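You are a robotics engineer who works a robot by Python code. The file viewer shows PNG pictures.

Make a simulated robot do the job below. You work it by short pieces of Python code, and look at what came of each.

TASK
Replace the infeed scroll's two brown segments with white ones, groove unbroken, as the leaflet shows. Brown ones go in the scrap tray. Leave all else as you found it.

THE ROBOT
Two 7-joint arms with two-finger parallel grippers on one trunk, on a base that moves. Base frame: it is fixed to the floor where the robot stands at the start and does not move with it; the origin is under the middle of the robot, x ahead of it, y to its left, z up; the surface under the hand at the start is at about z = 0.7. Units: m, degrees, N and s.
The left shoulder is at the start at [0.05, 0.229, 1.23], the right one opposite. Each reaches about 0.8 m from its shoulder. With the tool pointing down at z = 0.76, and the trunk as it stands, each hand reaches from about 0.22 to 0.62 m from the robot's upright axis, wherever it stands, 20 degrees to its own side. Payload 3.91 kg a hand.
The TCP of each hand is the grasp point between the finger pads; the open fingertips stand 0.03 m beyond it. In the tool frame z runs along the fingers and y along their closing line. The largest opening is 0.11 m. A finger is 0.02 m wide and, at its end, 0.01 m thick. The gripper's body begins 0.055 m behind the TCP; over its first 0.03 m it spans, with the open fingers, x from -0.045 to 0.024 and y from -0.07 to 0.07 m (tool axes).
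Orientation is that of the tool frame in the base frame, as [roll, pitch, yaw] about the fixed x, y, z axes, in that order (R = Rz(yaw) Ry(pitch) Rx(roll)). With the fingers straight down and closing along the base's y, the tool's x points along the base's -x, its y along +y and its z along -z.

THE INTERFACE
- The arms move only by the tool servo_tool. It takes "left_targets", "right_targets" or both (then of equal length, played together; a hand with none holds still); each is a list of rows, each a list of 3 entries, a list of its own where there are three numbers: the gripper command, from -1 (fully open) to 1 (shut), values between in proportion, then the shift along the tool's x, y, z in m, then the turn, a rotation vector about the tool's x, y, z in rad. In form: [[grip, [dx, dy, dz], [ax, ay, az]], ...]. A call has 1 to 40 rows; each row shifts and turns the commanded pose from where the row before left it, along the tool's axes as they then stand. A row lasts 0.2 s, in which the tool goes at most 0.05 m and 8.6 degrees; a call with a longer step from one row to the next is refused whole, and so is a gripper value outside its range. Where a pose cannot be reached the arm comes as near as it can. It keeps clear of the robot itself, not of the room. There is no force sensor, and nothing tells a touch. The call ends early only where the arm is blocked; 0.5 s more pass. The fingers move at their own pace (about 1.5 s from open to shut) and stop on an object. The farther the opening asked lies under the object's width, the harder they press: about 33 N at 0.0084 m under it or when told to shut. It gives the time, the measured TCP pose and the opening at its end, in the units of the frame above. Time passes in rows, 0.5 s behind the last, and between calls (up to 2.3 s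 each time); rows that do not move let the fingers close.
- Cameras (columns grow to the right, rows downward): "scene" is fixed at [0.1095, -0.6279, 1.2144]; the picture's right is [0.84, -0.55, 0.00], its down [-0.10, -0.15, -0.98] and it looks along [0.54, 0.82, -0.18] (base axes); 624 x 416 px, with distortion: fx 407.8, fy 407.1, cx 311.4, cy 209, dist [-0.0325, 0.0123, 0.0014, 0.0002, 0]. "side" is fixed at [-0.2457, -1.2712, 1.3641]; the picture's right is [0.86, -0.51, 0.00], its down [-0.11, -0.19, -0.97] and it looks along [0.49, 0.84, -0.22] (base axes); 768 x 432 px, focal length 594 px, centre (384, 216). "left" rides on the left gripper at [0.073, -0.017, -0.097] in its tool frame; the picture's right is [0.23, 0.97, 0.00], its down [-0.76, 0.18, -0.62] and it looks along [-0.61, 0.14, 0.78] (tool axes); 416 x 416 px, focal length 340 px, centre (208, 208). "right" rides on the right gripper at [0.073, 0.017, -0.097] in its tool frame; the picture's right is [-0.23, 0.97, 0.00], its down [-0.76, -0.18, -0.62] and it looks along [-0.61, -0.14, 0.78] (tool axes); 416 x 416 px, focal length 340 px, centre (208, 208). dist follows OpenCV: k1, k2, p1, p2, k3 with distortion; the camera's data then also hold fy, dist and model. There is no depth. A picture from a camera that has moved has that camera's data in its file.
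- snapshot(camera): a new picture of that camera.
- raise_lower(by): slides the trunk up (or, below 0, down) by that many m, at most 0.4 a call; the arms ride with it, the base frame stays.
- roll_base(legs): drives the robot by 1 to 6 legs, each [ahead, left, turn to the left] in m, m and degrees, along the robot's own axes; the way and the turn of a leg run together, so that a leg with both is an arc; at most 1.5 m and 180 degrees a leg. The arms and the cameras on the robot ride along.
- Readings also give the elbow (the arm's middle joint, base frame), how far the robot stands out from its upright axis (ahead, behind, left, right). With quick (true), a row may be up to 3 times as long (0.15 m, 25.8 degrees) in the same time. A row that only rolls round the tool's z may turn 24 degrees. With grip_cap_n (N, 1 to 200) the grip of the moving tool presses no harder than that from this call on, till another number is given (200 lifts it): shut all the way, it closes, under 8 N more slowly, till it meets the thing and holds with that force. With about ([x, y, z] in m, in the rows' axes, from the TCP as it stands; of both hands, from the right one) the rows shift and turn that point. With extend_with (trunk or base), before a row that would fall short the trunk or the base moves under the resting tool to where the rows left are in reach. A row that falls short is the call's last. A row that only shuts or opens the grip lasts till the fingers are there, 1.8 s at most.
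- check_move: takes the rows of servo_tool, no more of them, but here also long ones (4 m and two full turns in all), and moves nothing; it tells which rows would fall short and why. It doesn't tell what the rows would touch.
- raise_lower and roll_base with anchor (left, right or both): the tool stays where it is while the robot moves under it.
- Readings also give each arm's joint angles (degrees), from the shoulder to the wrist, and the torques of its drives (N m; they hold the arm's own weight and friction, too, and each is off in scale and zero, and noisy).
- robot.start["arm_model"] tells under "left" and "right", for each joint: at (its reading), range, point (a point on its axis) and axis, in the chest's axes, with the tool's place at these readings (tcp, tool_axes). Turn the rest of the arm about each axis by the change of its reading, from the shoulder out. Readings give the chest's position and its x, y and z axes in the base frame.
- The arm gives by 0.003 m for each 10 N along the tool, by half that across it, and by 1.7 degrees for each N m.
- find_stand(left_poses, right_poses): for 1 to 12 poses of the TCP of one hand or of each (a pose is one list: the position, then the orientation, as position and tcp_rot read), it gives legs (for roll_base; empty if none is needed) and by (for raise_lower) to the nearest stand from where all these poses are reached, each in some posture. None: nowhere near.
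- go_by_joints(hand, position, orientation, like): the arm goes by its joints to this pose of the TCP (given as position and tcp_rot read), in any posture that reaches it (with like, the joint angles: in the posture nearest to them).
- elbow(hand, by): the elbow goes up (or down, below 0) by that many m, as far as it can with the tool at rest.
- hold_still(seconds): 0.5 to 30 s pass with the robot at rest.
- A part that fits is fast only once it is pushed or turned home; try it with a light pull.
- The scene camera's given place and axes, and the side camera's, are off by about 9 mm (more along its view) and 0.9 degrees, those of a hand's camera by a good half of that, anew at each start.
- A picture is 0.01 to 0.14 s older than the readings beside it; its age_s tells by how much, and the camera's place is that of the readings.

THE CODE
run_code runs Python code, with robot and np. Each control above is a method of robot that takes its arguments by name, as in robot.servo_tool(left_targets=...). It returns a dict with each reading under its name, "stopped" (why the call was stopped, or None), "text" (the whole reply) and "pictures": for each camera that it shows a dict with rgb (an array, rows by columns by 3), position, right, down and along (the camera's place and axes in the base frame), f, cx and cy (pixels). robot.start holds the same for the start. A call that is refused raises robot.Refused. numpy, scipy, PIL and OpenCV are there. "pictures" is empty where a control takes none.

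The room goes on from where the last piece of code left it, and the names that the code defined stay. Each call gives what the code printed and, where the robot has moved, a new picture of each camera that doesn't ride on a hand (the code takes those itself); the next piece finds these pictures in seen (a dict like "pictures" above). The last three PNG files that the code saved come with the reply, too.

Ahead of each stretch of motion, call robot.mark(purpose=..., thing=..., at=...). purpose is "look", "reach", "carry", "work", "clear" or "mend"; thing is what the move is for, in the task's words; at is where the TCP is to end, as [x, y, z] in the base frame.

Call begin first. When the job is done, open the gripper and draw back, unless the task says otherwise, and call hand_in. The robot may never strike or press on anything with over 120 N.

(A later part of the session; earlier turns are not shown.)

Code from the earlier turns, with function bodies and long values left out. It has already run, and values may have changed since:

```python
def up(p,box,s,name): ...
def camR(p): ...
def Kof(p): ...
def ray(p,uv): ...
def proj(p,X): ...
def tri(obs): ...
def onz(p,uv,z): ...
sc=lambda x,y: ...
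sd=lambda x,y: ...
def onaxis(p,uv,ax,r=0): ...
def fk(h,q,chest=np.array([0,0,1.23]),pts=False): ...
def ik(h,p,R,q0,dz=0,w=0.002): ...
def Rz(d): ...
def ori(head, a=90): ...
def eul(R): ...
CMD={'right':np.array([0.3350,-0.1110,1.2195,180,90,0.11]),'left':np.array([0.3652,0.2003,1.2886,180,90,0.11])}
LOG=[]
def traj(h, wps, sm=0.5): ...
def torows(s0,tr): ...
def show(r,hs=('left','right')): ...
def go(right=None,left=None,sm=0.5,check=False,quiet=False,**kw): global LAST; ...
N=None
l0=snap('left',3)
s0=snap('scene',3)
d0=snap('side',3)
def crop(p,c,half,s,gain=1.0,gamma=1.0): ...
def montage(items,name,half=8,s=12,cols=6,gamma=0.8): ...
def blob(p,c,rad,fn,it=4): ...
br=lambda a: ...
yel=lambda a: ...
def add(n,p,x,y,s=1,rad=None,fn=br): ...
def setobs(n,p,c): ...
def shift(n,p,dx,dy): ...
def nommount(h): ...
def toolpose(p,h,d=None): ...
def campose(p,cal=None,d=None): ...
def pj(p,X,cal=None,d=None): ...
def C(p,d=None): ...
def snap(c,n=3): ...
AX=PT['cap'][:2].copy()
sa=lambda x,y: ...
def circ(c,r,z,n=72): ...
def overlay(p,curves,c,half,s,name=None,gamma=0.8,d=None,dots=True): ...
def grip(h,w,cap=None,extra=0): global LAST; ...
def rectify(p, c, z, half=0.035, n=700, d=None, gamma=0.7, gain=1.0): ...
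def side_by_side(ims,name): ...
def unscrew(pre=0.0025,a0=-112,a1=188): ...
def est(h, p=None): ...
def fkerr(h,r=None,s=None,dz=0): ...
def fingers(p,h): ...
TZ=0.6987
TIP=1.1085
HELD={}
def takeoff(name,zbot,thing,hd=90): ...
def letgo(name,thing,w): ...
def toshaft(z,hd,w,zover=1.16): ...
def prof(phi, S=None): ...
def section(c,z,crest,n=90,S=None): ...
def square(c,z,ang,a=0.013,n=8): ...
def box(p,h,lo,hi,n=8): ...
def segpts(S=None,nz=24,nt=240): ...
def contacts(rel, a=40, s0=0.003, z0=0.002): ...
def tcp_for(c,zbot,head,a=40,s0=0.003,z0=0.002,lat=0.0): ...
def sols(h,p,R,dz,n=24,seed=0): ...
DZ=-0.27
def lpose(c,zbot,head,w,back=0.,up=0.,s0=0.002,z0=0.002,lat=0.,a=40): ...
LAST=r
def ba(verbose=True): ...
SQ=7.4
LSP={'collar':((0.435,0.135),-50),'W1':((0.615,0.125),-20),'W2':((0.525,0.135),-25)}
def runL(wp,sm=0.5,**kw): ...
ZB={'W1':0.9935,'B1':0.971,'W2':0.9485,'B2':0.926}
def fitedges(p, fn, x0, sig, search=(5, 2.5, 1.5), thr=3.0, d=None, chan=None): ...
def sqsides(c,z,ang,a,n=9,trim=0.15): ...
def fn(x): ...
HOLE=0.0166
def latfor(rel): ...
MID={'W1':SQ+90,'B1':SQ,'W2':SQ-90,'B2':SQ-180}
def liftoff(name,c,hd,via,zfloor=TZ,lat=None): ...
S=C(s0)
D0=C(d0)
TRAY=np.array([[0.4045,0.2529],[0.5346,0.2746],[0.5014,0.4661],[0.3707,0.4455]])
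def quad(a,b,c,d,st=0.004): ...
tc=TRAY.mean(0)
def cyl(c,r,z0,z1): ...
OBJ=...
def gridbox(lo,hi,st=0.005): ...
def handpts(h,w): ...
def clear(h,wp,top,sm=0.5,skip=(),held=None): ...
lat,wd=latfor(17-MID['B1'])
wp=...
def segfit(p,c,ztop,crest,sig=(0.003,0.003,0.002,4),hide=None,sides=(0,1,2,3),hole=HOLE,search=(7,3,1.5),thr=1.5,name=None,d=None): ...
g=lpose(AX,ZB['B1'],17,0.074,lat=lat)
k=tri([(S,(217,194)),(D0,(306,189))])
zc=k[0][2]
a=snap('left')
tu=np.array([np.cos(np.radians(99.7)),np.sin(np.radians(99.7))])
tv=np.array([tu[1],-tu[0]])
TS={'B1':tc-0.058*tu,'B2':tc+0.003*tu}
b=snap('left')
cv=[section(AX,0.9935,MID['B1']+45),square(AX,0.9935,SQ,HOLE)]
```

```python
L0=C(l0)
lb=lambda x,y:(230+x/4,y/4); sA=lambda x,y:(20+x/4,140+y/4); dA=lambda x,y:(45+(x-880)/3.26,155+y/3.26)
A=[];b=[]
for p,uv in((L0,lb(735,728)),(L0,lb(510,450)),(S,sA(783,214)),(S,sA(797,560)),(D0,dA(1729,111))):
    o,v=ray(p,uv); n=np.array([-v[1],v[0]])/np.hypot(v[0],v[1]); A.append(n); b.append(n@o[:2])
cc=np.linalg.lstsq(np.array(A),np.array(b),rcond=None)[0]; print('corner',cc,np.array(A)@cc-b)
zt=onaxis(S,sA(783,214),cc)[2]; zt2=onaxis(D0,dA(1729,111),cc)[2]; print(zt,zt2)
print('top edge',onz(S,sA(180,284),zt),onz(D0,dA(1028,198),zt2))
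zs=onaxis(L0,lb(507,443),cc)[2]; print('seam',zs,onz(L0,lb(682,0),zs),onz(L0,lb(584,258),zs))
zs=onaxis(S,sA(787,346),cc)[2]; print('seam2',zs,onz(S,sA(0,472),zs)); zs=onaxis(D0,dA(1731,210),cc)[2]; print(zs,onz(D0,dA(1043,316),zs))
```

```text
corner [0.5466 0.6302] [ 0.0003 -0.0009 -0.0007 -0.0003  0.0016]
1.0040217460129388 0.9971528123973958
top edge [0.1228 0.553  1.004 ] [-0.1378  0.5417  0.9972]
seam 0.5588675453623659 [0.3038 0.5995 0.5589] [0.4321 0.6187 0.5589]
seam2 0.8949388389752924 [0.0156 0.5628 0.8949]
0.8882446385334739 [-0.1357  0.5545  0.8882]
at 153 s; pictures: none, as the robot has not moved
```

```python
def cab(pt,r):
    dy=(0.559+0.13*pt[0]-pt[1])*0.992; dz=pt[2]-1.004
    return (np.hypot(max(dy,0),max(dz,0)) if dz>0 else dy)-r
for nm,c_,hd in(('B1',TS['B1'],-70),('B1',TS['B1'],-90),('B1',TS['B1'],-45),('B2',TS['B2'],-80),('B2',TS['B2'],-55)):
  for dz in (-0.27,-0.12):
    print(nm,hd,dz)
    for q in sols('left',tcp_for(c_,TZ+0.003,hd),ori(hd,40),dz):
        J=fk('left',q,np.array([0,0,1.23+dz]),True)[2]; print('   ',np.round(q),np.round(J[3],3),'elbow gap %.3f wrist gap %.3f'%(cab(J[3],0.066),cab(J[5],0.055)))
```

```text
B1 -70 -0.27
    [ 114.   73. -140.   97.  -26.   44.  -89.] [0.149 0.522 0.988] elbow gap -0.010 wrist gap 0.104
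    [ 103.   76. -125.   97.  -34.   46.  -84.] [0.141 0.526 0.969] elbow gap -0.015 wrist gap 0.104
    [  90.   78. -110.   97.  -39.   48.  -80.] [0.135 0.528 0.954] elbow gap -0.017 wrist gap 0.104
    [ 78.  78. -95.  97. -43.  49. -77.] [0.131 0.528 0.94 ] elbow gap -0.019 wrist gap 0.104
    [ 65.  78. -80.  97. -47.  51. -75.] [0.127 0.528 0.928] elbow gap -0.019 wrist gap 0.104
    [ 52.  77. -65.  97. -51.  54. -72.] [0.123 0.527 0.914] elbow gap -0.019 wrist gap 0.104
    [ 40.  75. -50.  97. -56.  56. -70.] [0.12  0.525 0.897] elbow gap -0.017 wrist gap 0.104
    [ 29.  72. -35.  97. -62.  61. -67.] [0.116 0.52  0.874] elbow gap -0.012 wrist gap 0.104
B1 -70 -0.12
    [  87.   59. -140.   80.    7.   38. -126.] [0.222 0.487 1.086] elbow gap 0.063 wrist gap 0.104
    [  78.   63. -125.   80.   -8.   38. -116.] [0.202 0.497 1.067] elbow gap 0.042 wrist gap 0.104
    [  68.   65. -110.   80.  -20.   39. -108.] [0.186 0.502 1.049] elbow gap 0.026 wrist gap 0.104
    [  58.   66.  -95.   80.  -30.   41. -102.] [0.172 0.504 1.031] elbow gap 0.016 wrist gap 0.104
    [ 47.  66. -80.  80. -39.  44. -97.] [0.159 0.503 1.014] elbow gap 0.010 wrist gap 0.104
    [ 37.  64. -65.  80. -48.  47. -92.] [0.147 0.5   0.995] elbow gap 0.011 wrist gap 0.104
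    [ 27.  61. -50.  80. -57.  51. -88.] [0.135 0.494 0.972] elbow gap 0.016 wrist gap 0.104
    [ 19.  57. -35.  80. -67.  57. -84.] [0.124 0.482 0.946] elbow gap 0.026 wrist gap 0.104
B1 -90 -0.27
    [ 110.   62. -140.   82.  -17.   63. -108.] [0.202 0.497 0.999] elbow gap 0.021 wrist gap 0.101
    [ 100.   66. -125.   82.  -26.   65. -102.] [0.191 0.505 0.974] elbow gap 0.012 wrist gap 0.101
    [  90.   68. -110.   82.  -33.   67.  -97.] [0.183 0.51  0.953] elbow gap 0.007 wrist gap 0.101
    [ 79.  69. -95.  82. -39.  70. -94.] [0.177 0.511 0.934] elbow gap 0.004 wrist gap 0.101
    [ 68.  69. -80.  82. -45.  72. -90.] [0.172 0.511 0.914] elbow gap 0.004 wrist gap 0.101
    [ 57.  68. -65.  82. -51.  76. -87.] [0.168 0.508 0.894] elbow gap 0.006 wrist gap 0.101
    [ 47.  65. -50.  82. -57.  80. -84.] [0.165 0.503 0.87 ] elbow gap 0.011 wrist gap 0.101
    [ 38.  60. -35.  82. -64.  85. -81.] [0.164 0.493 0.842] elbow gap 0.021 wrist gap 0.101
B1 -90 -0.12
    [  84.   49. -140.   64.    1.   59. -130.] [0.259 0.456 1.074] elbow gap 0.086 wrist gap 0.101
    [  77.   53. -125.   64.  -13.   60. -123.] [0.241 0.468 1.056] elbow gap 0.066 wrist gap 0.101
    [  69.   56. -110.   64.  -24.   61. -118.] [0.225 0.475 1.037] elbow gap 0.051 wrist gap 0.101
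    [  61.   57.  -95.   64.  -34.   64. -113.] [0.212 0.478 1.018] elbow gap 0.043 wrist gap 0.101
    [  52.   57.  -80.   64.  -43.   67. -108.] [0.2   0.477 0.998] elbow gap 0.041 wrist gap 0.101
    [  44.   55.  -65.   64.  -53.   70. -105.] [0.189 0.473 0.978] elbow gap 0.044 wrist gap 0.101
    [  36.   52.  -50.   64.  -62.   75. -102.] [0.18  0.465 0.955] elbow gap 0.051 wrist gap 0.101
    [ 30.  48. -35.  64. -73.  81. -99.] [0.172 0.451 0.93 ] elbow gap 0.064 wrist gap 0.101
B1 -45 -0.27
    [ 117.   83. -140.  113.  -64.   22.  -41.] [0.1   0.535 0.968] elbow gap -0.030 wrist gap 0.133
    [ 103.   85. -125.  113.  -67.   24.  -38.] [0.096 0.536 0.959] elbow gap -0.031 wrist gap 0.133
    [  89.   85. -110.  113.  -69.   25.  -37.] [0.094 0.536 0.953] elbow gap -0.032 wrist gap 0.133
    [ 75.  86. -95. 113. -71.  26. -36.] [0.092 0.537 0.947] elbow gap -0.032 wrist gap 0.133
    [ 61.  86. -80. 113. -72.  27. -35.] [0.09  0.537 0.942] elbow gap -0.032 wrist gap 0.133
    [ 47.  85. -65. 113. -74.  28. -35.] [0.088 0.536 0.936] elbow gap -0.032 wrist gap 0.133
    [ 33.  84. -50. 113. -75.  30. -34.] [0.085 0.536 0.929] elbow gap -0.032 wrist gap 0.133
    [ 19.  83. -35. 113. -78.  32. -33.] [0.082 0.535 0.917] elbow gap -0.032 wrist gap 0.133
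B1 -45 -0.12
    [  88.   66. -140.   96.   47.   13. -153.] [0.188 0.506 1.089] elbow gap 0.049 wrist gap 0.133
    [  77.   69. -125.   96.   19.   10. -129.] [0.168 0.514 1.071] elbow gap 0.029 wrist gap 0.133
    [  66.   71. -110.   96.  -11.   10. -103.] [0.153 0.517 1.056] elbow gap 0.014 wrist gap 0.133
    [ 53.  72. -95.  96. -34.  11. -83.] [0.14  0.518 1.041] elbow gap 0.003 wrist gap 0.133
    [ 41.  72. -80.  96. -50.  14. -70.] [0.128 0.518 1.027] elbow gap -0.004 wrist gap 0.133
    [ 29.  71. -65.  96. -62.  17. -62.] [0.115 0.516 1.011] elbow gap -0.008 wrist gap 0.133
    [ 18.  68. -50.  96. -72.  22. -56.] [0.102 0.512 0.992] elbow gap -0.006 wrist gap 0.133
    [  8.  64. -35.  96. -80.  28. -52.] [0.086 0.502 0.967] elbow gap 0.001 wrist gap 0.133
B2 -80 -0.27
    [ 112.   72. -140.   82.  -21.   62. -104.] [0.155 0.52  0.986] elbow gap -0.007 wrist gap 0.039
    [ 102.   75. -125.   82.  -28.   64.  -99.] [0.147 0.524 0.968] elbow gap -0.012 wrist gap 0.039
    [  90.   76. -110.   82.  -33.   66.  -96.] [0.141 0.526 0.953] elbow gap -0.015 wrist gap 0.039
    [ 78.  77. -95.  82. -37.  68. -94.] [0.137 0.527 0.94 ] elbow gap -0.016 wrist gap 0.039
    [ 66.  77. -80.  82. -41.  69. -91.] [0.133 0.526 0.927] elbow gap -0.016 wrist gap 0.039
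    [ 54.  76. -65.  82. -46.  71. -89.] [0.13  0.525 0.912] elbow gap -0.016 wrist gap 0.039
    [ 43.  74. -50.  82. -50.  74. -87.] [0.127 0.523 0.896] elbow gap -0.014 wrist gap 0.039
    [ 33.  71. -35.  82. -56.  78. -84.] [0.125 0.518 0.874] elbow gap -0.009 wrist gap 0.039
B2 -80 -0.12
    [  84.   57. -140.   64.    3.   58. -130.] [0.226 0.483 1.075] elbow gap 0.061 wrist gap 0.039
    [  76.   61. -125.   64.   -9.   58. -124.] [0.208 0.492 1.059] elbow gap 0.043 wrist gap 0.039
    [  68.   63. -110.   64.  -19.   59. -119.] [0.194 0.496 1.044] elbow gap 0.030 wrist gap 0.039
    [  59.   64.  -95.   64.  -28.   61. -114.] [0.181 0.498 1.028] elbow gap 0.021 wrist gap 0.039
    [  49.   64.  -80.   64.  -37.   63. -110.] [0.17  0.498 1.011] elbow gap 0.017 wrist gap 0.039
    [  40.   62.  -65.   64.  -45.   66. -107.] [0.16  0.495 0.994] elbow gap 0.018 wrist gap 0.039
    [  32.   60.  -50.   64.  -54.   70. -103.] [0.151 0.489 0.974] elbow gap 0.023 wrist gap 0.039
    [  25.   56.  -35.   64.  -64.   75. -100.] [0.143 0.479 0.95 ] elbow gap 0.032 wrist gap 0.039
B2 -55 -0.27
    [ 119.   87. -140.  100.  -40.   40.  -75.] [0.084 0.538 0.961] elbow gap -0.034 wrist gap 0.057
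    [ 105.   87. -125.  100.  -42.   41.  -73.] [0.082 0.538 0.957] elbow gap -0.034 wrist gap 0.057
    [  90.   88. -110.  100.  -43.   41.  -73.] [0.081 0.538 0.953] elbow gap -0.035 wrist gap 0.057
    [ 76.  88. -95. 100. -44.  42. -72.] [0.08  0.538 0.951] elbow gap -0.035 wrist gap 0.057
    [ 61.  88. -80. 100. -45.  42. -71.] [0.079 0.538 0.948] elbow gap -0.035 wrist gap 0.057
    [ 47.  88. -65. 100. -46.  43. -71.] [0.078 0.538 0.945] elbow gap -0.035 wrist gap 0.057
    [ 32.  87. -50. 100. -47.  43. -70.] [0.077 0.538 0.941] elbow gap -0.035 wrist gap 0.057
    [ -56.  161.  -35.  100.   81.   71. -155.] [0.3   0.342 1.106] elbow gap 0.207 wrist gap 0.057
B2 -55 -0.12
    [  87.   68. -140.   83.   12.   32. -127.] [0.176 0.512 1.089] elbow gap 0.043 wrist gap 0.057
    [  77.   72. -125.   83.   -1.   31. -118.] [0.158 0.518 1.073] elbow gap 0.027 wrist gap 0.057
    [  66.   73. -110.   83.  -11.   32. -111.] [0.145 0.52  1.06 ] elbow gap 0.014 wrist gap 0.057
    [  54.   74.  -95.   83.  -20.   33. -104.] [0.134 0.522 1.048] elbow gap 0.004 wrist gap 0.057
    [ 43.  74. -80.  83. -29.  34. -99.] [0.124 0.521 1.035] elbow gap -0.004 wrist gap 0.057
    [ 31.  73. -65.  83. -37.  36. -94.] [0.113 0.52  1.021] elbow gap -0.010 wrist gap 0.057
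    [ 20.  71. -50.  83. -46.  39. -88.] [0.103 0.516 1.005] elbow gap -0.011 wrist gap 0.057
    [ 11.  67. -35.  83. -55.  43. -83.] [0.09  0.509 0.983] elbow gap -0.005 wrist gap 0.057
at 153 s; pictures: none, as the robot has not moved
```

```python
TS={'B1':tc+0.060*tu+0.012*tv,'B2':tc-0.004*tu+0.012*tv}
for nm,hd in(('B1',55),('B1',70),('B2',55),('B2',70)):
    print(nm,hd,TS[nm])
    for q in sols('left',tcp_for(TS[nm],TZ+0.003,hd),ori(hd,40),DZ):
        J=fk('left',q,np.array([0,0,1.23+DZ]),True)[2]; print('   ',np.round(q),np.round(J[3],3),'elbow gap %.3f'%(cab(J[3],0.066)))
```

```text
B1 55 [0.4545 0.4209]
    [ 113.   61. -140.  121. -141.   85.  127.] [0.206 0.493 1.009] elbow gap 0.026
    [ 101.   66. -125.  121. -145.   89.  121.] [0.192 0.505 0.976] elbow gap 0.013
    [  88.   68. -110.  121. -148.   92.  116.] [0.182 0.51  0.95 ] elbow gap 0.006
    [  75.   69.  -95.  121. -151.   95.  112.] [0.174 0.512 0.926] elbow gap 0.003
    [  62.   69.  -80.  121. -154.   97.  108.] [0.166 0.512 0.903] elbow gap 0.002
    [  50.   68.  -65.  121. -158.   99.  103.] [0.158 0.509 0.879] elbow gap 0.004
    [  37.   64.  -50.  121. -162.  101.   97.] [0.149 0.502 0.85 ] elbow gap 0.010
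    [  26.   58.  -35.  121. -168.  104.   89.] [0.139 0.487 0.812] elbow gap 0.023
B1 70 [0.4545 0.4209]
    [ 112.   51. -140.  113. -128.   90.  138.] [0.244 0.464 1.023] elbow gap 0.062
    [ 101.   57. -125.  113. -134.   97.  132.] [0.23  0.481 0.984] elbow gap 0.041
    [  89.   61. -110.  113. -139.  102.  127.] [0.219 0.49  0.952] elbow gap 0.031
    [  77.   62.  -95.  113. -144.  106.  122.] [0.209 0.493 0.922] elbow gap 0.026
    [  65.   62.  -80.  113. -149.  109.  117.] [0.2   0.492 0.893] elbow gap 0.026
    [  52.   60.  -65.  113. -156.  112.  110.] [0.191 0.488 0.862] elbow gap 0.029
    [  41.   56.  -50.  113. -163.  115.  103.] [0.182 0.477 0.827] elbow gap 0.039
    [  30.   49.  -35.  113. -174.  116.   92.] [0.172 0.454 0.784] elbow gap 0.060
B2 55 [0.4653 0.3579]
    [ 112.   46. -140.  120. -133.   87.  137.] [0.264 0.443 1.032] elbow gap 0.086
    [ 101.   53. -125.  120. -138.   94.  130.] [0.249 0.466 0.987] elbow gap 0.058
    [  89.   57. -110.  120. -144.  100.  123.] [0.237 0.477 0.949] elbow gap 0.046
    [  76.   58.  -95.  120. -149.  104.  117.] [0.225 0.481 0.914] elbow gap 0.040
    [  63.   58.  -80.  120. -154.  107.  111.] [0.214 0.481 0.881] elbow gap 0.039
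    [  51.   56.  -65.  120. -161.  110.  104.] [0.202 0.474 0.846] elbow gap 0.044
    [  39.   51.  -50.  120. -169.  112.   94.] [0.189 0.46  0.806] elbow gap 0.057
    [ 27.  43. -35. 120. 180. 113.  82.] [0.173 0.431 0.758] elbow gap 0.084
B2 70 [0.4653 0.3579]
    [ 112.   38. -140.  111. -118.   90.  146.] [0.29  0.409 1.041] elbow gap 0.123
    [ 101.   45. -125.  111. -126.  100.  140.] [0.277 0.438 0.994] elbow gap 0.090
    [  90.   49. -110.  111. -134.  107.  134.] [0.266 0.452 0.952] elbow gap 0.074
    [  78.   51.  -95.  111. -141.  112.  128.] [0.255 0.458 0.913] elbow gap 0.067
    [  65.   51.  -80.  111. -149.  117.  120.] [0.243 0.457 0.875] elbow gap 0.067
    [  53.   48.  -65.  111. -159.  121.  112.] [0.231 0.449 0.836] elbow gap 0.073
    [  42.   43.  -50.  111. -171.  123.  101.] [0.217 0.43  0.793] elbow gap 0.090
    [ 32.  35. -35. 111. 173. 123.  86.] [0.201 0.395 0.746] elbow gap 0.122
at 153 s; pictures: none, as the robot has not moved
```

```python
TS={'B1':tc+0.055*tu+0.016*tv,'B2':tc-0.011*tu+0.016*tv}
def armpath(h,wp,sm=0.5):
    q=np.array(LAST[h+'_joint angles'],float); out=[]
    for s in traj(h,wp,sm):
        q,e=ik(h,s[:3],ori(s[3],s[4]),q,DZ); J=fk(h,q,np.array([0,0,1.23+DZ]),True)[2]; out.append(np.r_[q,cab(J[3],0.066),e,J[3]])
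    out=np.array(out); print('q min',np.round(out[:,:7].min(0)),'max',np.round(out[:,:7].max(0)),'cab gap',round(out[:,7].min(),3),'err',round(out[:,8].max(),3),'end',np.round(out[-1],2)); return out
def liftwp(name,c,hd,vias,zfloor=TZ,lat=None):
    lat=HELD[name]['lat'] if lat is None else lat; z0_=CMD['left'][2]; zb=ZB[name]
    return [([N,N,z0_+0.01,N,N,N],0.03),([N,N,z0_+(TIP-zb)+0.032,N,N,N],0.08)]+[(lpose(v[:2],v[2],v[3],0.0,lat=lat),0.22) for v in vias]+[
        (lpose(c,zfloor+0.075,hd,0.0,lat=lat),0.24),(lpose(c,zfloor+0.009,hd,0.0,lat=lat),0.12),(lpose(c,zfloor+0.0003,hd,0.0,lat=lat),0.025)]
wp=liftwp('B1',TS['B1'],70,[(0.53,0.10,TIP+0.02,25)],TZ+0.003)
armpath('left',wp); clear('left',wp,0.971,held=0.074); go(left=wp,check=True);
```

```text
q min [ 101.   -1. -124.   62. -133.   94.   74.] max [ 134.   58.  -90.  118. -101.  109.  132.] cab gap 0.037 err 0.0 end [ 100.81   56.2  -124.22  112.52 -133.15   97.1   132.2     0.05    0.      0.24    0.48    0.98]
{('finger', 'scroll'): (np.float64(7.7), 0.0), ('finger', 'tray'): (np.float64(3.9), 0.95), ('body', 'tray'): (np.float64(6.7), 1.0)}
32 rows; every row is in reach
at 153 s; pictures: scene, side
```

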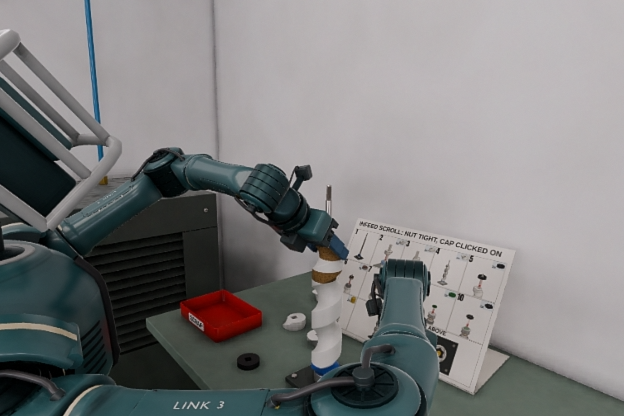

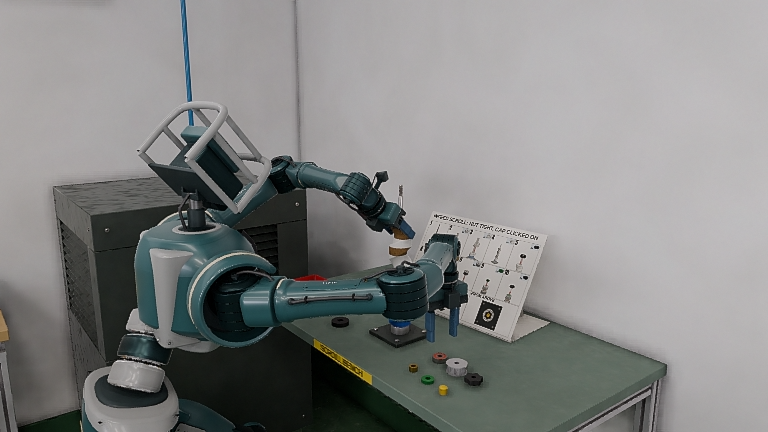

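```python
go(left=wp[:-2]); print(LAST['left_elbow'],LAST['stands out'],cab(LAST['left_elbow'],0.064))
b=snap('left'); HELD['B1']['air']=b
tr3=np.vstack([np.linspace(np.r_[TRAY[i],0.742],np.r_[TRAY[(i+1)%4],0.742],25) for i in range(4)])
side_by_side([overlay(b,[tr3],(208,208),208,1.8),crop(HELD['B1']['on'],(208,208),208,1.8)],'a.png')
```

```text
left cmd [ 0.4543  0.403   0.8056 70.     40.      0.    ] | err mm [-2.  -1.   0.7] deg [ 0.19 -0.07 -0.1 ] w 0.0583
   q [118.3, 56.3, -130.9, 116.4, -123.7, 99.0, 128.0] tq [11.33, -2.44, 5.32, 0.17, -0.76, 0.51, 0.04]
   t 158.9 chest [-0.0001, 0.0001, 0.9603] stopped None
[0.2218, 0.4779, 1.0361] [0.576, 0.295, 0.551, 0.488] 0.04968069351170762
at 159 s; pictures: scene, side, a.png
```

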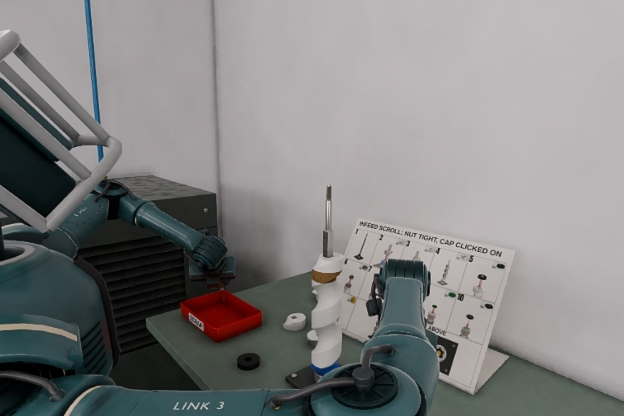

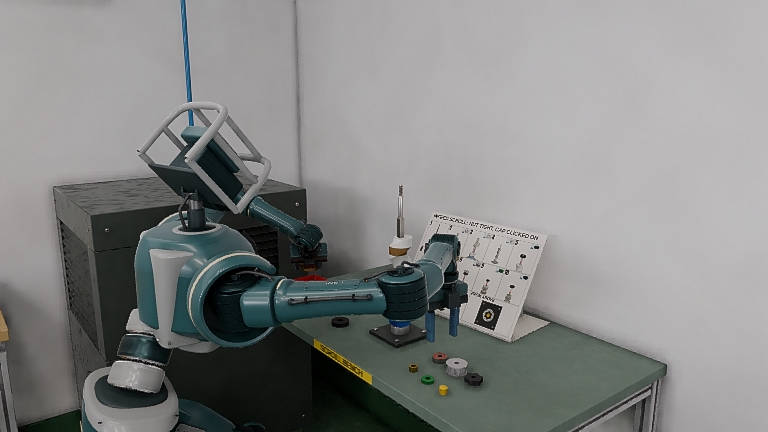

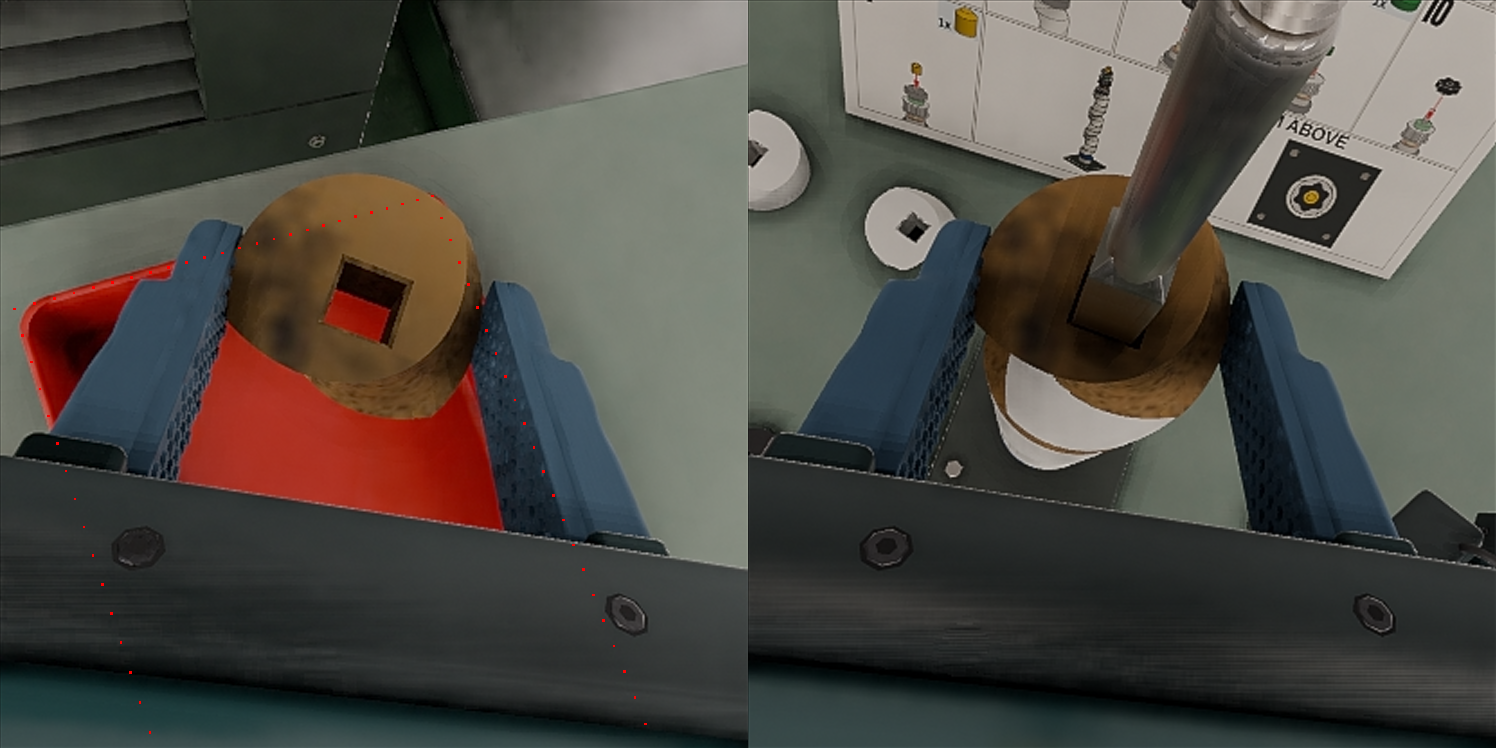

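```python
TS['B1']=tc+0.054*tu+0.012*tv
wp=[(lpose(TS['B1'],TZ+0.012,70,0.0),0.1),(lpose(TS['B1'],TZ+0.0035,70,0.0),0.025)]
clear('left',wp,0.971,held=0.069)
go(left=wp,sm=0.4); a=snap('left')
robot.mark(purpose='clear',thing='upper brown segment',at=[float(v) for v in CMD['left'][:3]])
grip('left',0.069); b=snap('left')
side_by_side([crop(a,(208,190),150,2.4),crop(b,(208,190),150,2.4)],'a.png')
latW2,wd=latfor(-3-MID['W2'])
wp=[(lpose(TS['B1'],TZ+0.085,70,0.069),0.13),(lpose((0.45,0.12),0.96,15,0.08),0.24),(lpose(AX,ZB['W2'],-3,0.08,back=0.08,up=0.03,lat=latW2),0.2),(lpose(AX,ZB['W2'],-3,0.078,back=0.03,up=0.008,lat=latW2),0.09)]
armpath('left',wp); clear('left',wp,0.971); go(left=wp,check=True);
```

```text
{('finger', 'tray'): (np.float64(9.2), 0.54), ('body', 'tray'): (np.float64(6.3), 1.0)}
left cmd [ 0.4506  0.4013  0.7311 70.     40.      0.    ] | err mm [-1.7 -1.   0.7] deg [ 0.19 -0.07 -0.1 ] w 0.0583
   q [105.6, 54.7, -130.2, 113.8, -131.0, 95.5, 134.8] tq [10.6, -1.94, 5.07, 0.59, -0.61, 0.56, 0.12]
   t 160.7 chest [0.0007, -0.0, 0.9588] stopped None
left cmd [ 0.4506  0.4013  0.7311 70.     40.      0.069 ] | err mm [-1.6 -1.1  0.8] deg [ 0.19 -0.07 -0.1 ] w 0.0693
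   q [105.6, 54.7, -130.1, 113.8, -131.0, 95.5, 134.8] tq [10.99, -1.37, 4.68, 0.31, -0.58, 0.54, 0.07]
   t 161.3 chest [0.0007, -0.0, 0.9588] stopped None
rel 79.6 (np.float64(21.5), [6.7, 22.5, 22.5]) (np.float64(30.0), [0.1, 2.9, 22.5])
q min [ 106.   15. -130.  104. -131.   80.   89.] max [ 130.   57.  -95.  129. -103.  103.  134.] cab gap 0.042 err 0.0 end [ 123.53   14.89  -97.63  103.62 -108.41   80.27   89.07    0.26    0.      0.31    0.29    1.13]
{('finger', 'tray'): (np.float64(9.9), 0.0), ('body', 'tray'): (np.float64(6.3), 0.0), ('finger', 'scroll'): (np.float64(8.9), 1.0)}
20 rows; every row is in reach
at 161 s; pictures: scene, side, a.png
```

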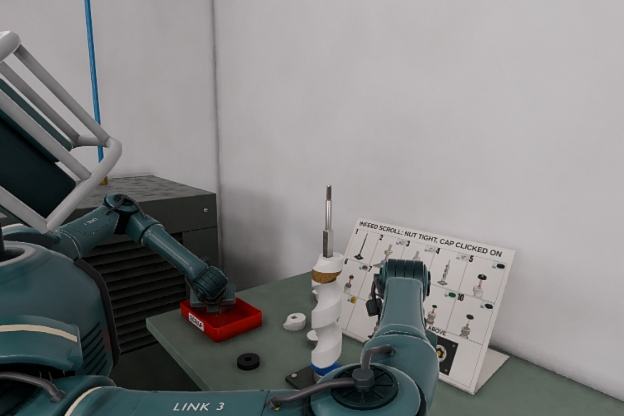

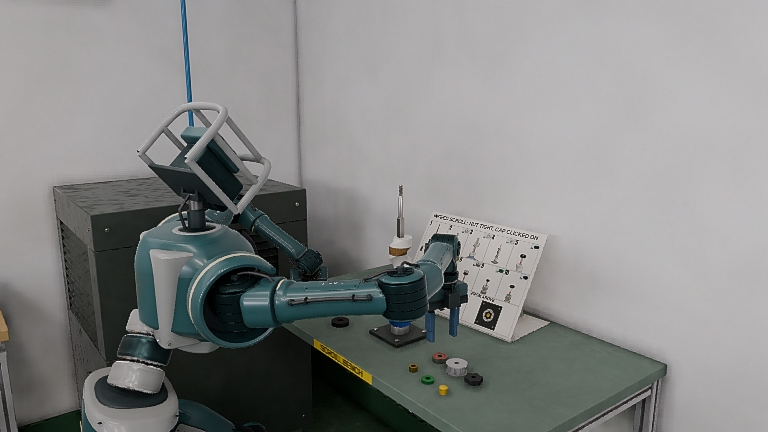

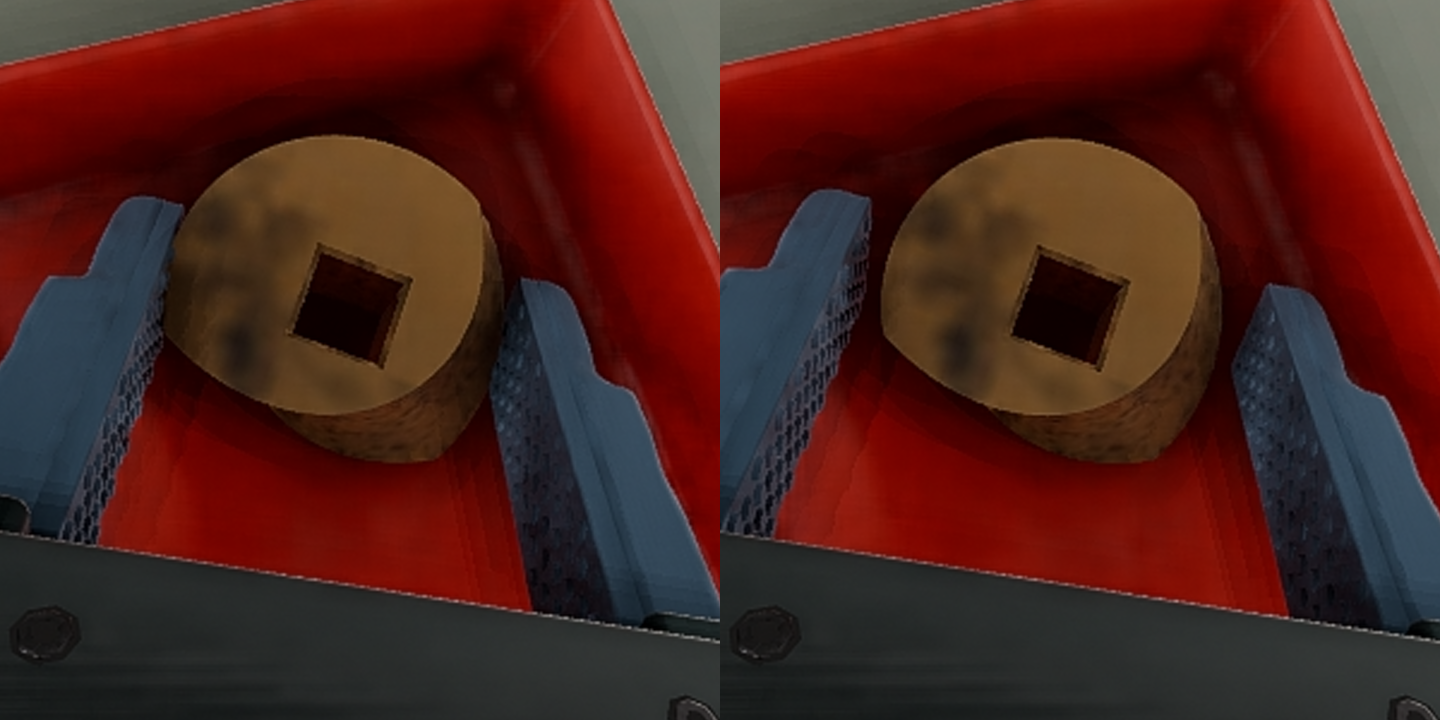

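```python
g=lpose(AX,ZB['W2'],-3,0.070,lat=latW2)
robot.mark(purpose='reach',thing='middle white segment',at=[float(v) for v in g[:3]])
go(left=wp)
a=snap('left'); x=segfit(a,AX,ZB['W2']+0.0225,MID['W2']+45,hide=0.009,name='a.png')
clear('left',[(g,0.05)],0.9485)
```

```text
left cmd [ 0.4941 -0.0152  0.9854 -3.     40.      0.078 ] | err mm [-2.  -0.7  1. ] deg [ 0.14  0.19 -0.05] w 0.0778
   q [123.1, 14.9, -96.8, 103.8, -108.5, 81.1, 88.9] tq [11.98, 1.79, 5.32, -2.2, -0.82, -0.01, 0.08]
   t 165.9 chest [0.0005, 0.0004, 0.9596] stopped None
seg fit: dxyz mm [1.47 0.37 1.2 ] dyaw 0.51 {'n': 104, 'inl': 101, 'med': 0.12}
{('finger', 'scroll'): (np.float64(3.6), 1.0), ('finger', 'shaft'): (np.float64(20.9), 1.0), ('cam', 'shaft'): (np.float64(19.9), 1.0)}
at 166 s; pictures: scene, side, a.png
```

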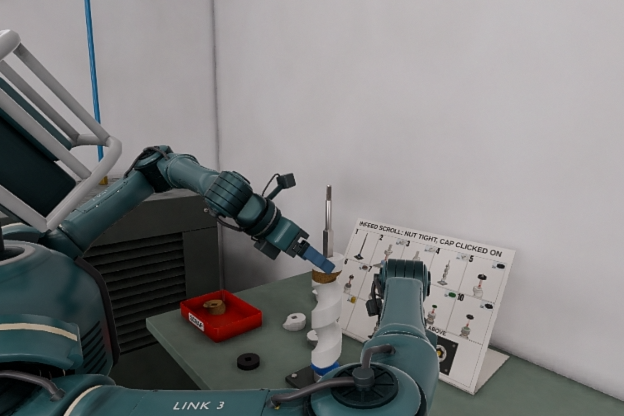

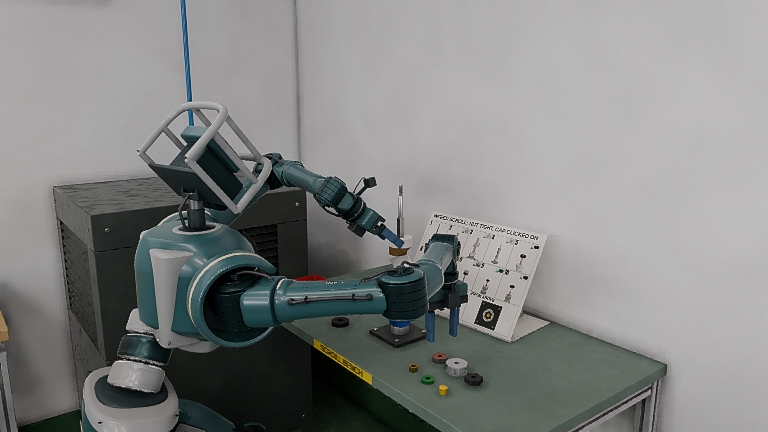

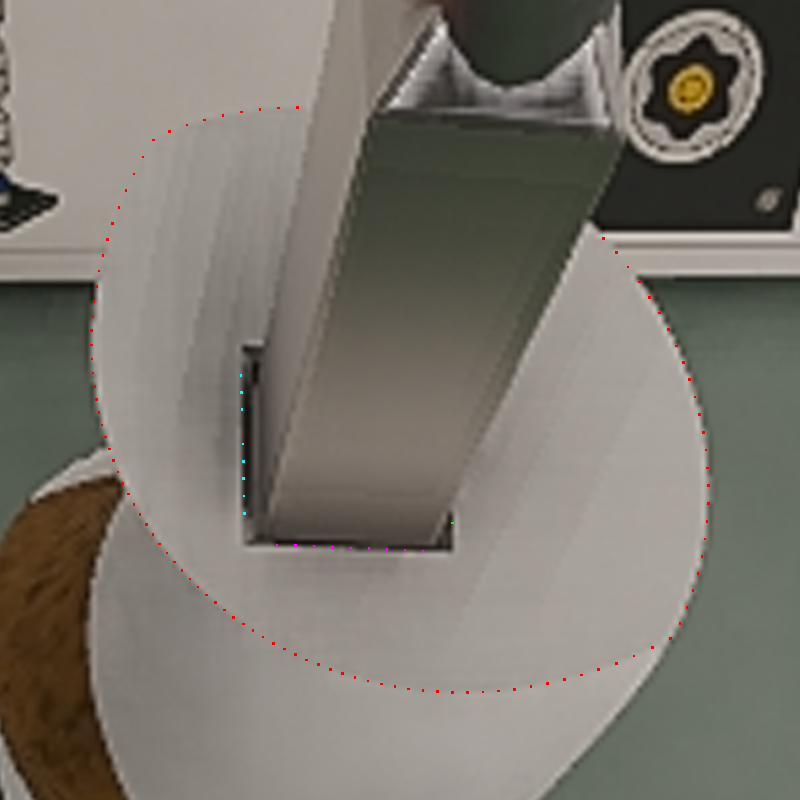

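```python
CMD['left'][:3]+=np.array([-0.0018,-0.0005,0.0])
go(left=[(g,0.05)],sm=0.4)
c,hd=LSP['W2']
robot.mark(purpose='carry',thing='middle white segment',at=[float(v) for v in lpose(c,TZ,hd,0,lat=latW2)[:3]])
grip('left',0.0)
b=snap('left'); HELD['W2']={'on':b,'lat':latW2}
x=segfit(b,AX,ZB['W2']+0.0225,MID['W2']+45,hide=0.009,name='c.png')
wp=liftwp('W2',c,hd,[(0.53,0.10,TIP+0.02,-12)])
armpath('left',wp); clear('left',wp,0.9485,held=0.07); go(left=wp,check=True);
```

```text
left cmd [ 0.5241 -0.0167  0.9774 -3.     40.      0.07  ] | err mm [0.4 0.3 0.5] deg [ 0.07  0.1  -0.02] w 0.0697
   q [121.2, 13.9, -99.1, 98.3, -110.2, 77.4, 85.7] tq [13.25, 2.16, 5.86, -2.09, -0.72, -0.01, 0.05]
   t 167.7 chest [0.0005, 0.0004, 0.9596] stopped None
left cmd [ 0.5241 -0.0167  0.9774 -3.     40.      0.    ] | err mm [ 0.2 -0.7 -0. ] deg [-0.19  0.11 -0.23] w 0.0491
   q [121.2, 14.0, -98.9, 98.4, -110.1, 77.3, 85.7] tq [13.03, 3.77, 5.1, -2.48, -1.05, 0.34, 0.02]
   t 168.8 chest [0.0004, 0.0002, 0.9596] stopped None
seg fit: dxyz mm [0.36 0.36 1.06] dyaw -2.0 {'n': 115, 'inl': 103, 'med': 0.23}
q min [  84.    9. -105.   73. -151.   45.   52.] max [133.  53. -86. 122. -93.  86.  86.] cab gap 0.06 err 0.0 end [  84.19   51.72 -105.01  118.28 -151.03   45.27   69.84    0.06    0.      0.26    0.46    0.93]
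{('finger', 'scroll'): (np.float64(3.6), 0.0), ('finger', 'shaft'): (np.float64(20.9), 0.15), ('cam', 'shaft'): (np.float64(19.9), 0.04), ('body', 'collar'): (np.float64(19.5), 1.0)}
31 rows; every row is in reach
at 169 s; pictures: scene, side, c.png
```

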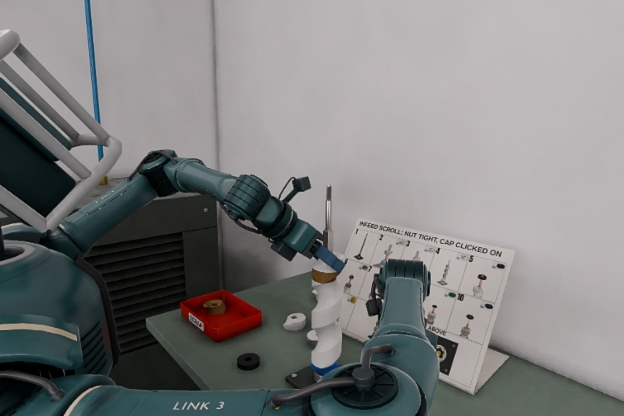

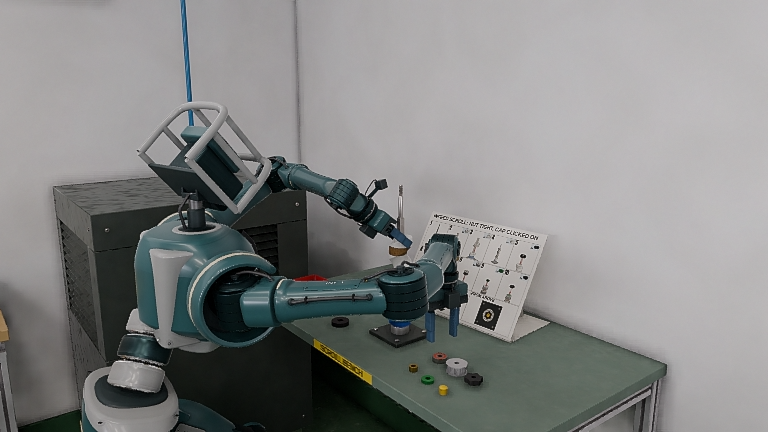

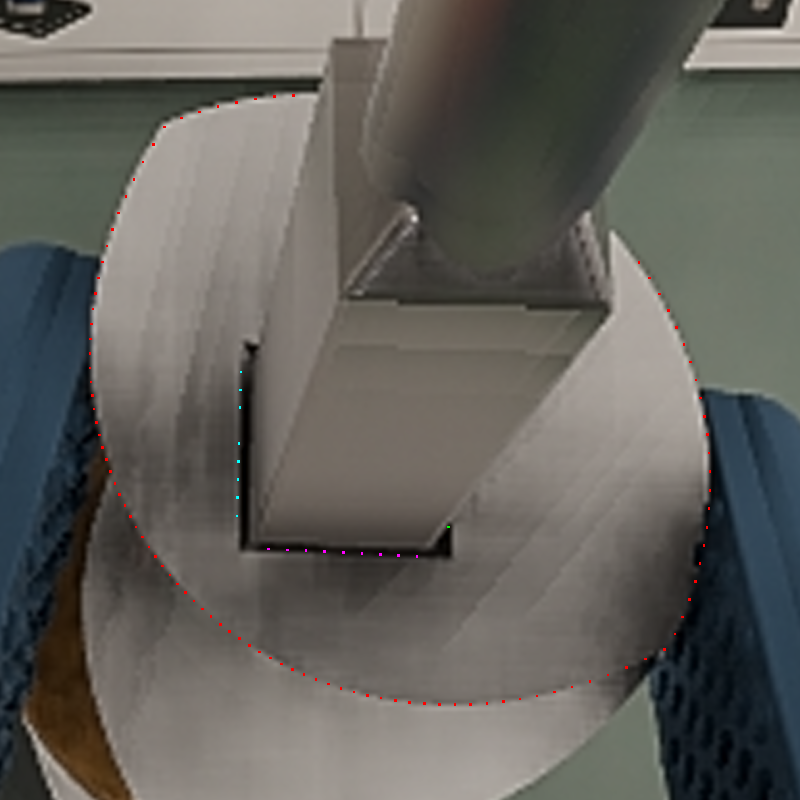

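```python
go(left=wp); print(LAST['left_elbow'],LAST['stands out'])
b=snap('left'); HELD['W2']['down']=b
x=segfit(b,c,TZ+0.0225,MID['W2']+45+(hd+3),name='c.png')
side_by_side([crop(HELD['W2']['on'],(208,180),110,3.3),crop(b,(208,180),110,3.3)],'a.png')
```

```text
left cmd [  0.51     0.1373   0.7279 -25.      40.       0.    ] | err mm [-0.3  0.6 -1. ] deg [-0.1  -0.06  0.02] w 0.0492
   q [83.9, 51.6, -105.2, 118.0, -151.6, 45.0, 70.2] tq [11.4, 0.36, 6.67, 1.75, -0.64, -0.27, 0.09]
   t 175.3 chest [0.0005, -0.0005, 0.9635] stopped None
[0.2539, 0.4595, 0.9364] [0.576, 0.295, 0.524, 0.488]
seg fit: dxyz mm [0.98 0.23 1.53] dyaw -3.54 {'n': 149, 'inl': 119, 'med': 0.21}
at 175 s; pictures: scene, side, c.png, a.png
```

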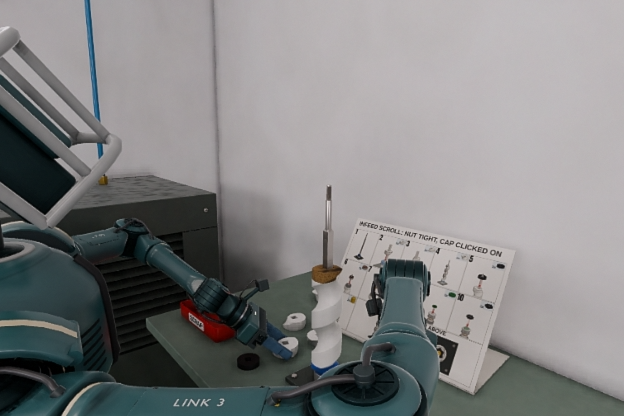

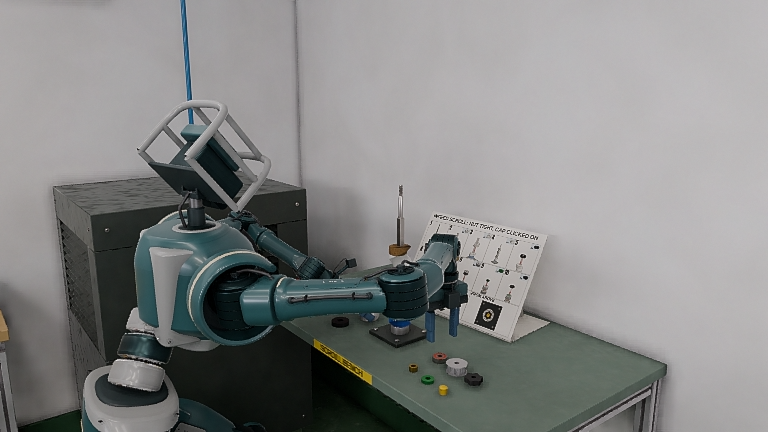

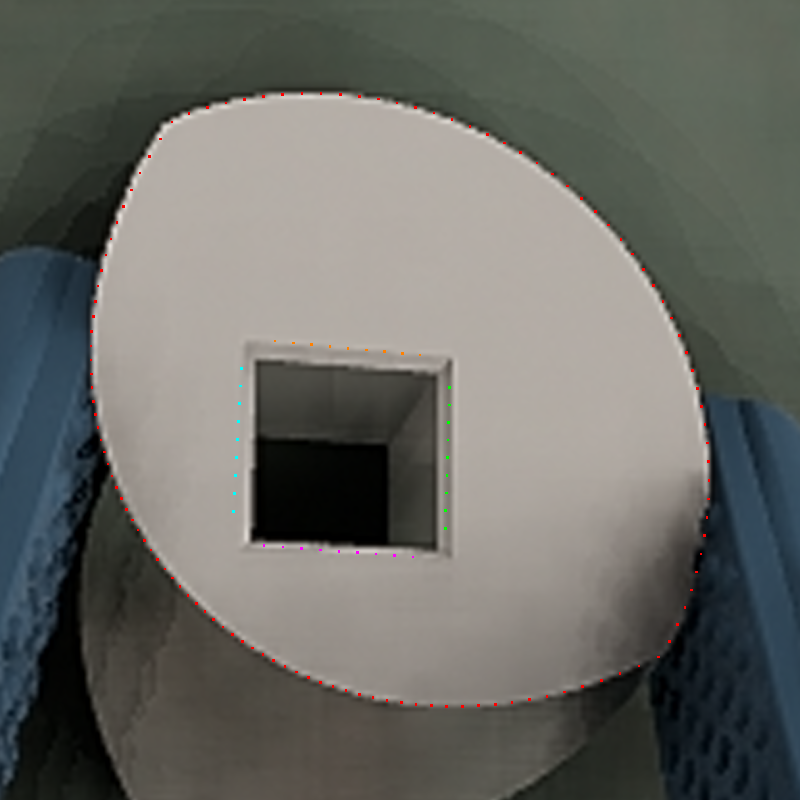

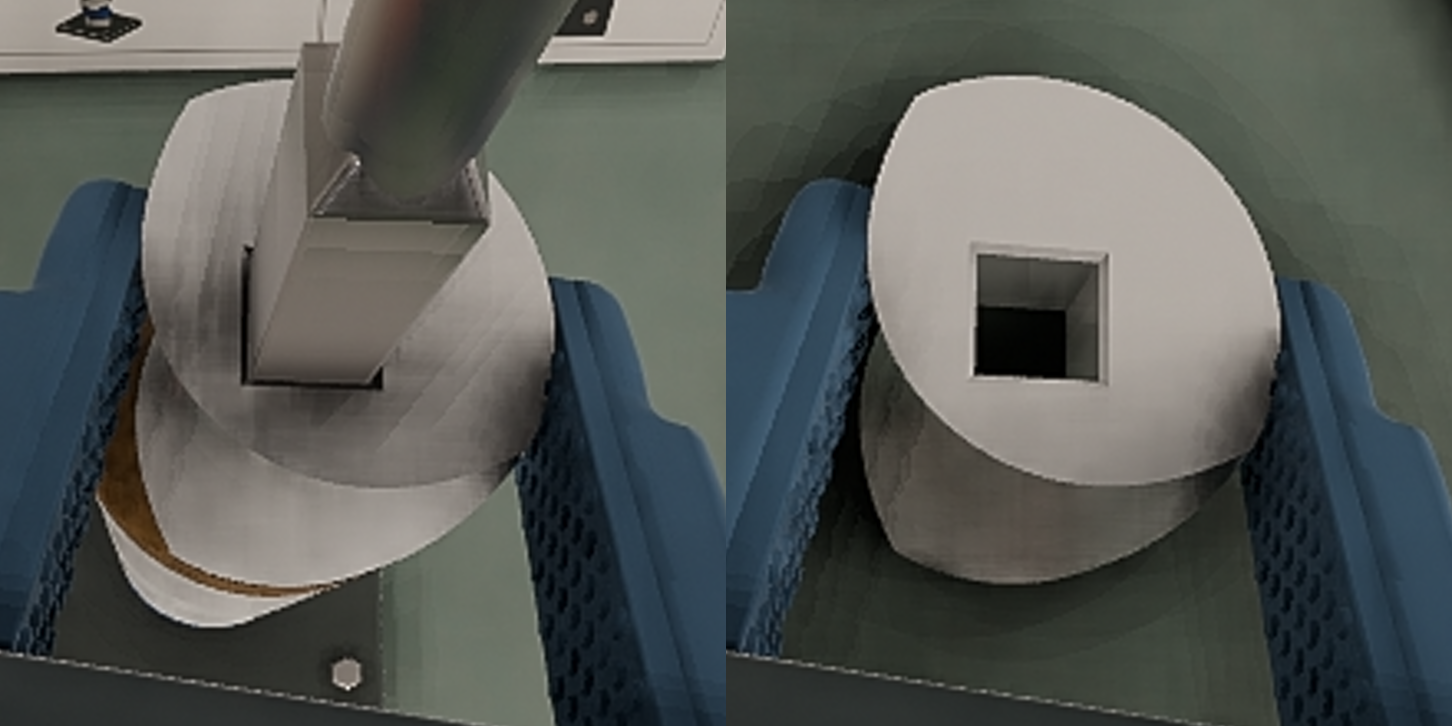

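```python
robot.mark(purpose='clear',thing='middle white segment',at=[float(v) for v in CMD['left'][:3]])
grip('left',0.070); HELD['W2']['free']=snap('left'); OBJ['W2']=(c,0.03,0.0225)
latB2,wd=latfor(17-MID['B2'])
g=lpose(AX,ZB['B2'],17,0.074,lat=latB2)
wp=[(lpose(c,TZ+0.05,hd,0.074,back=0.005,lat=latW2),0.14),(lpose((0.46,0.06),0.89,-3,0.08),0.24),(lpose(AX,ZB['B2'],17,0.08,back=0.075,up=0.025,lat=latB2),0.2),(lpose(AX,ZB['B2'],17,0.08,back=0.03,up=0.008,lat=latB2),0.09)]
armpath('left',wp); clear('left',wp+[(g,0.05)],0.9485)
robot.mark(purpose='reach',thing='lower brown segment',at=[float(v) for v in g[:3]])
runL(wp)
a=snap('left'); x=segfit(a,AX,ZB['B2']+0.0225,MID['B2']+45,hide=0.009,name='a.png')
```

```text
left cmd [  0.51     0.1373   0.7279 -25.      40.       0.07  ] | err mm [-0.3  0.6 -1. ] deg [-0.1  -0.06  0.02] w 0.07
   q [83.9, 51.6, -105.2, 118.0, -151.6, 45.0, 70.2] tq [11.38, 0.89, 6.36, 1.76, -0.53, -0.27, 0.07]
   t 176.1 chest [0.0005, -0.0005, 0.9635] stopped None
rel 189.6 (np.float64(30.0), [0.1, 2.9, 10.8]) (np.float64(30.0), [-0.4, 16.6, 22.5])
q min [  85.    3. -105.   94. -150.   46.   68.] max [ 114.   53.  -87.  129. -114.  106.  104.] cab gap 0.061 err 0.0 end [ 112.18    4.09  -90.     93.91 -116.59  102.86  100.94    0.31    0.      0.34    0.23    1.08]
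{('finger', 'W2'): (np.float64(0.9), 0.02), ('body', 'collar'): (np.float64(19.5), 0.0), ('finger', 'scroll'): (np.float64(7.0), 1.0), ('cam', 'shaft'): (np.float64(20.4), 1.0)}
14 rows; every row is in reach
left cmd [ 0.4962 -0.0263  0.9629 17.     40.      0.08  ] | err mm [0.4 0.4 0.2] deg [ 0.21 -0.04 -0.17] w 0.08
   q [117.2, 4.0, -95.3, 93.9, -111.5, 98.0, 102.8] tq [12.53, 2.68, 5.06, -1.45, -0.8, 0.1, 0.06]
   t 179.3 chest [0.0004, -0.0, 0.9611] stopped None
seg fit: dxyz mm [-1.12  0.04  1.58] dyaw -0.32 {'n': 112, 'inl': 97, 'med': 0.14}
at 179 s; pictures: scene, side, a.png
```

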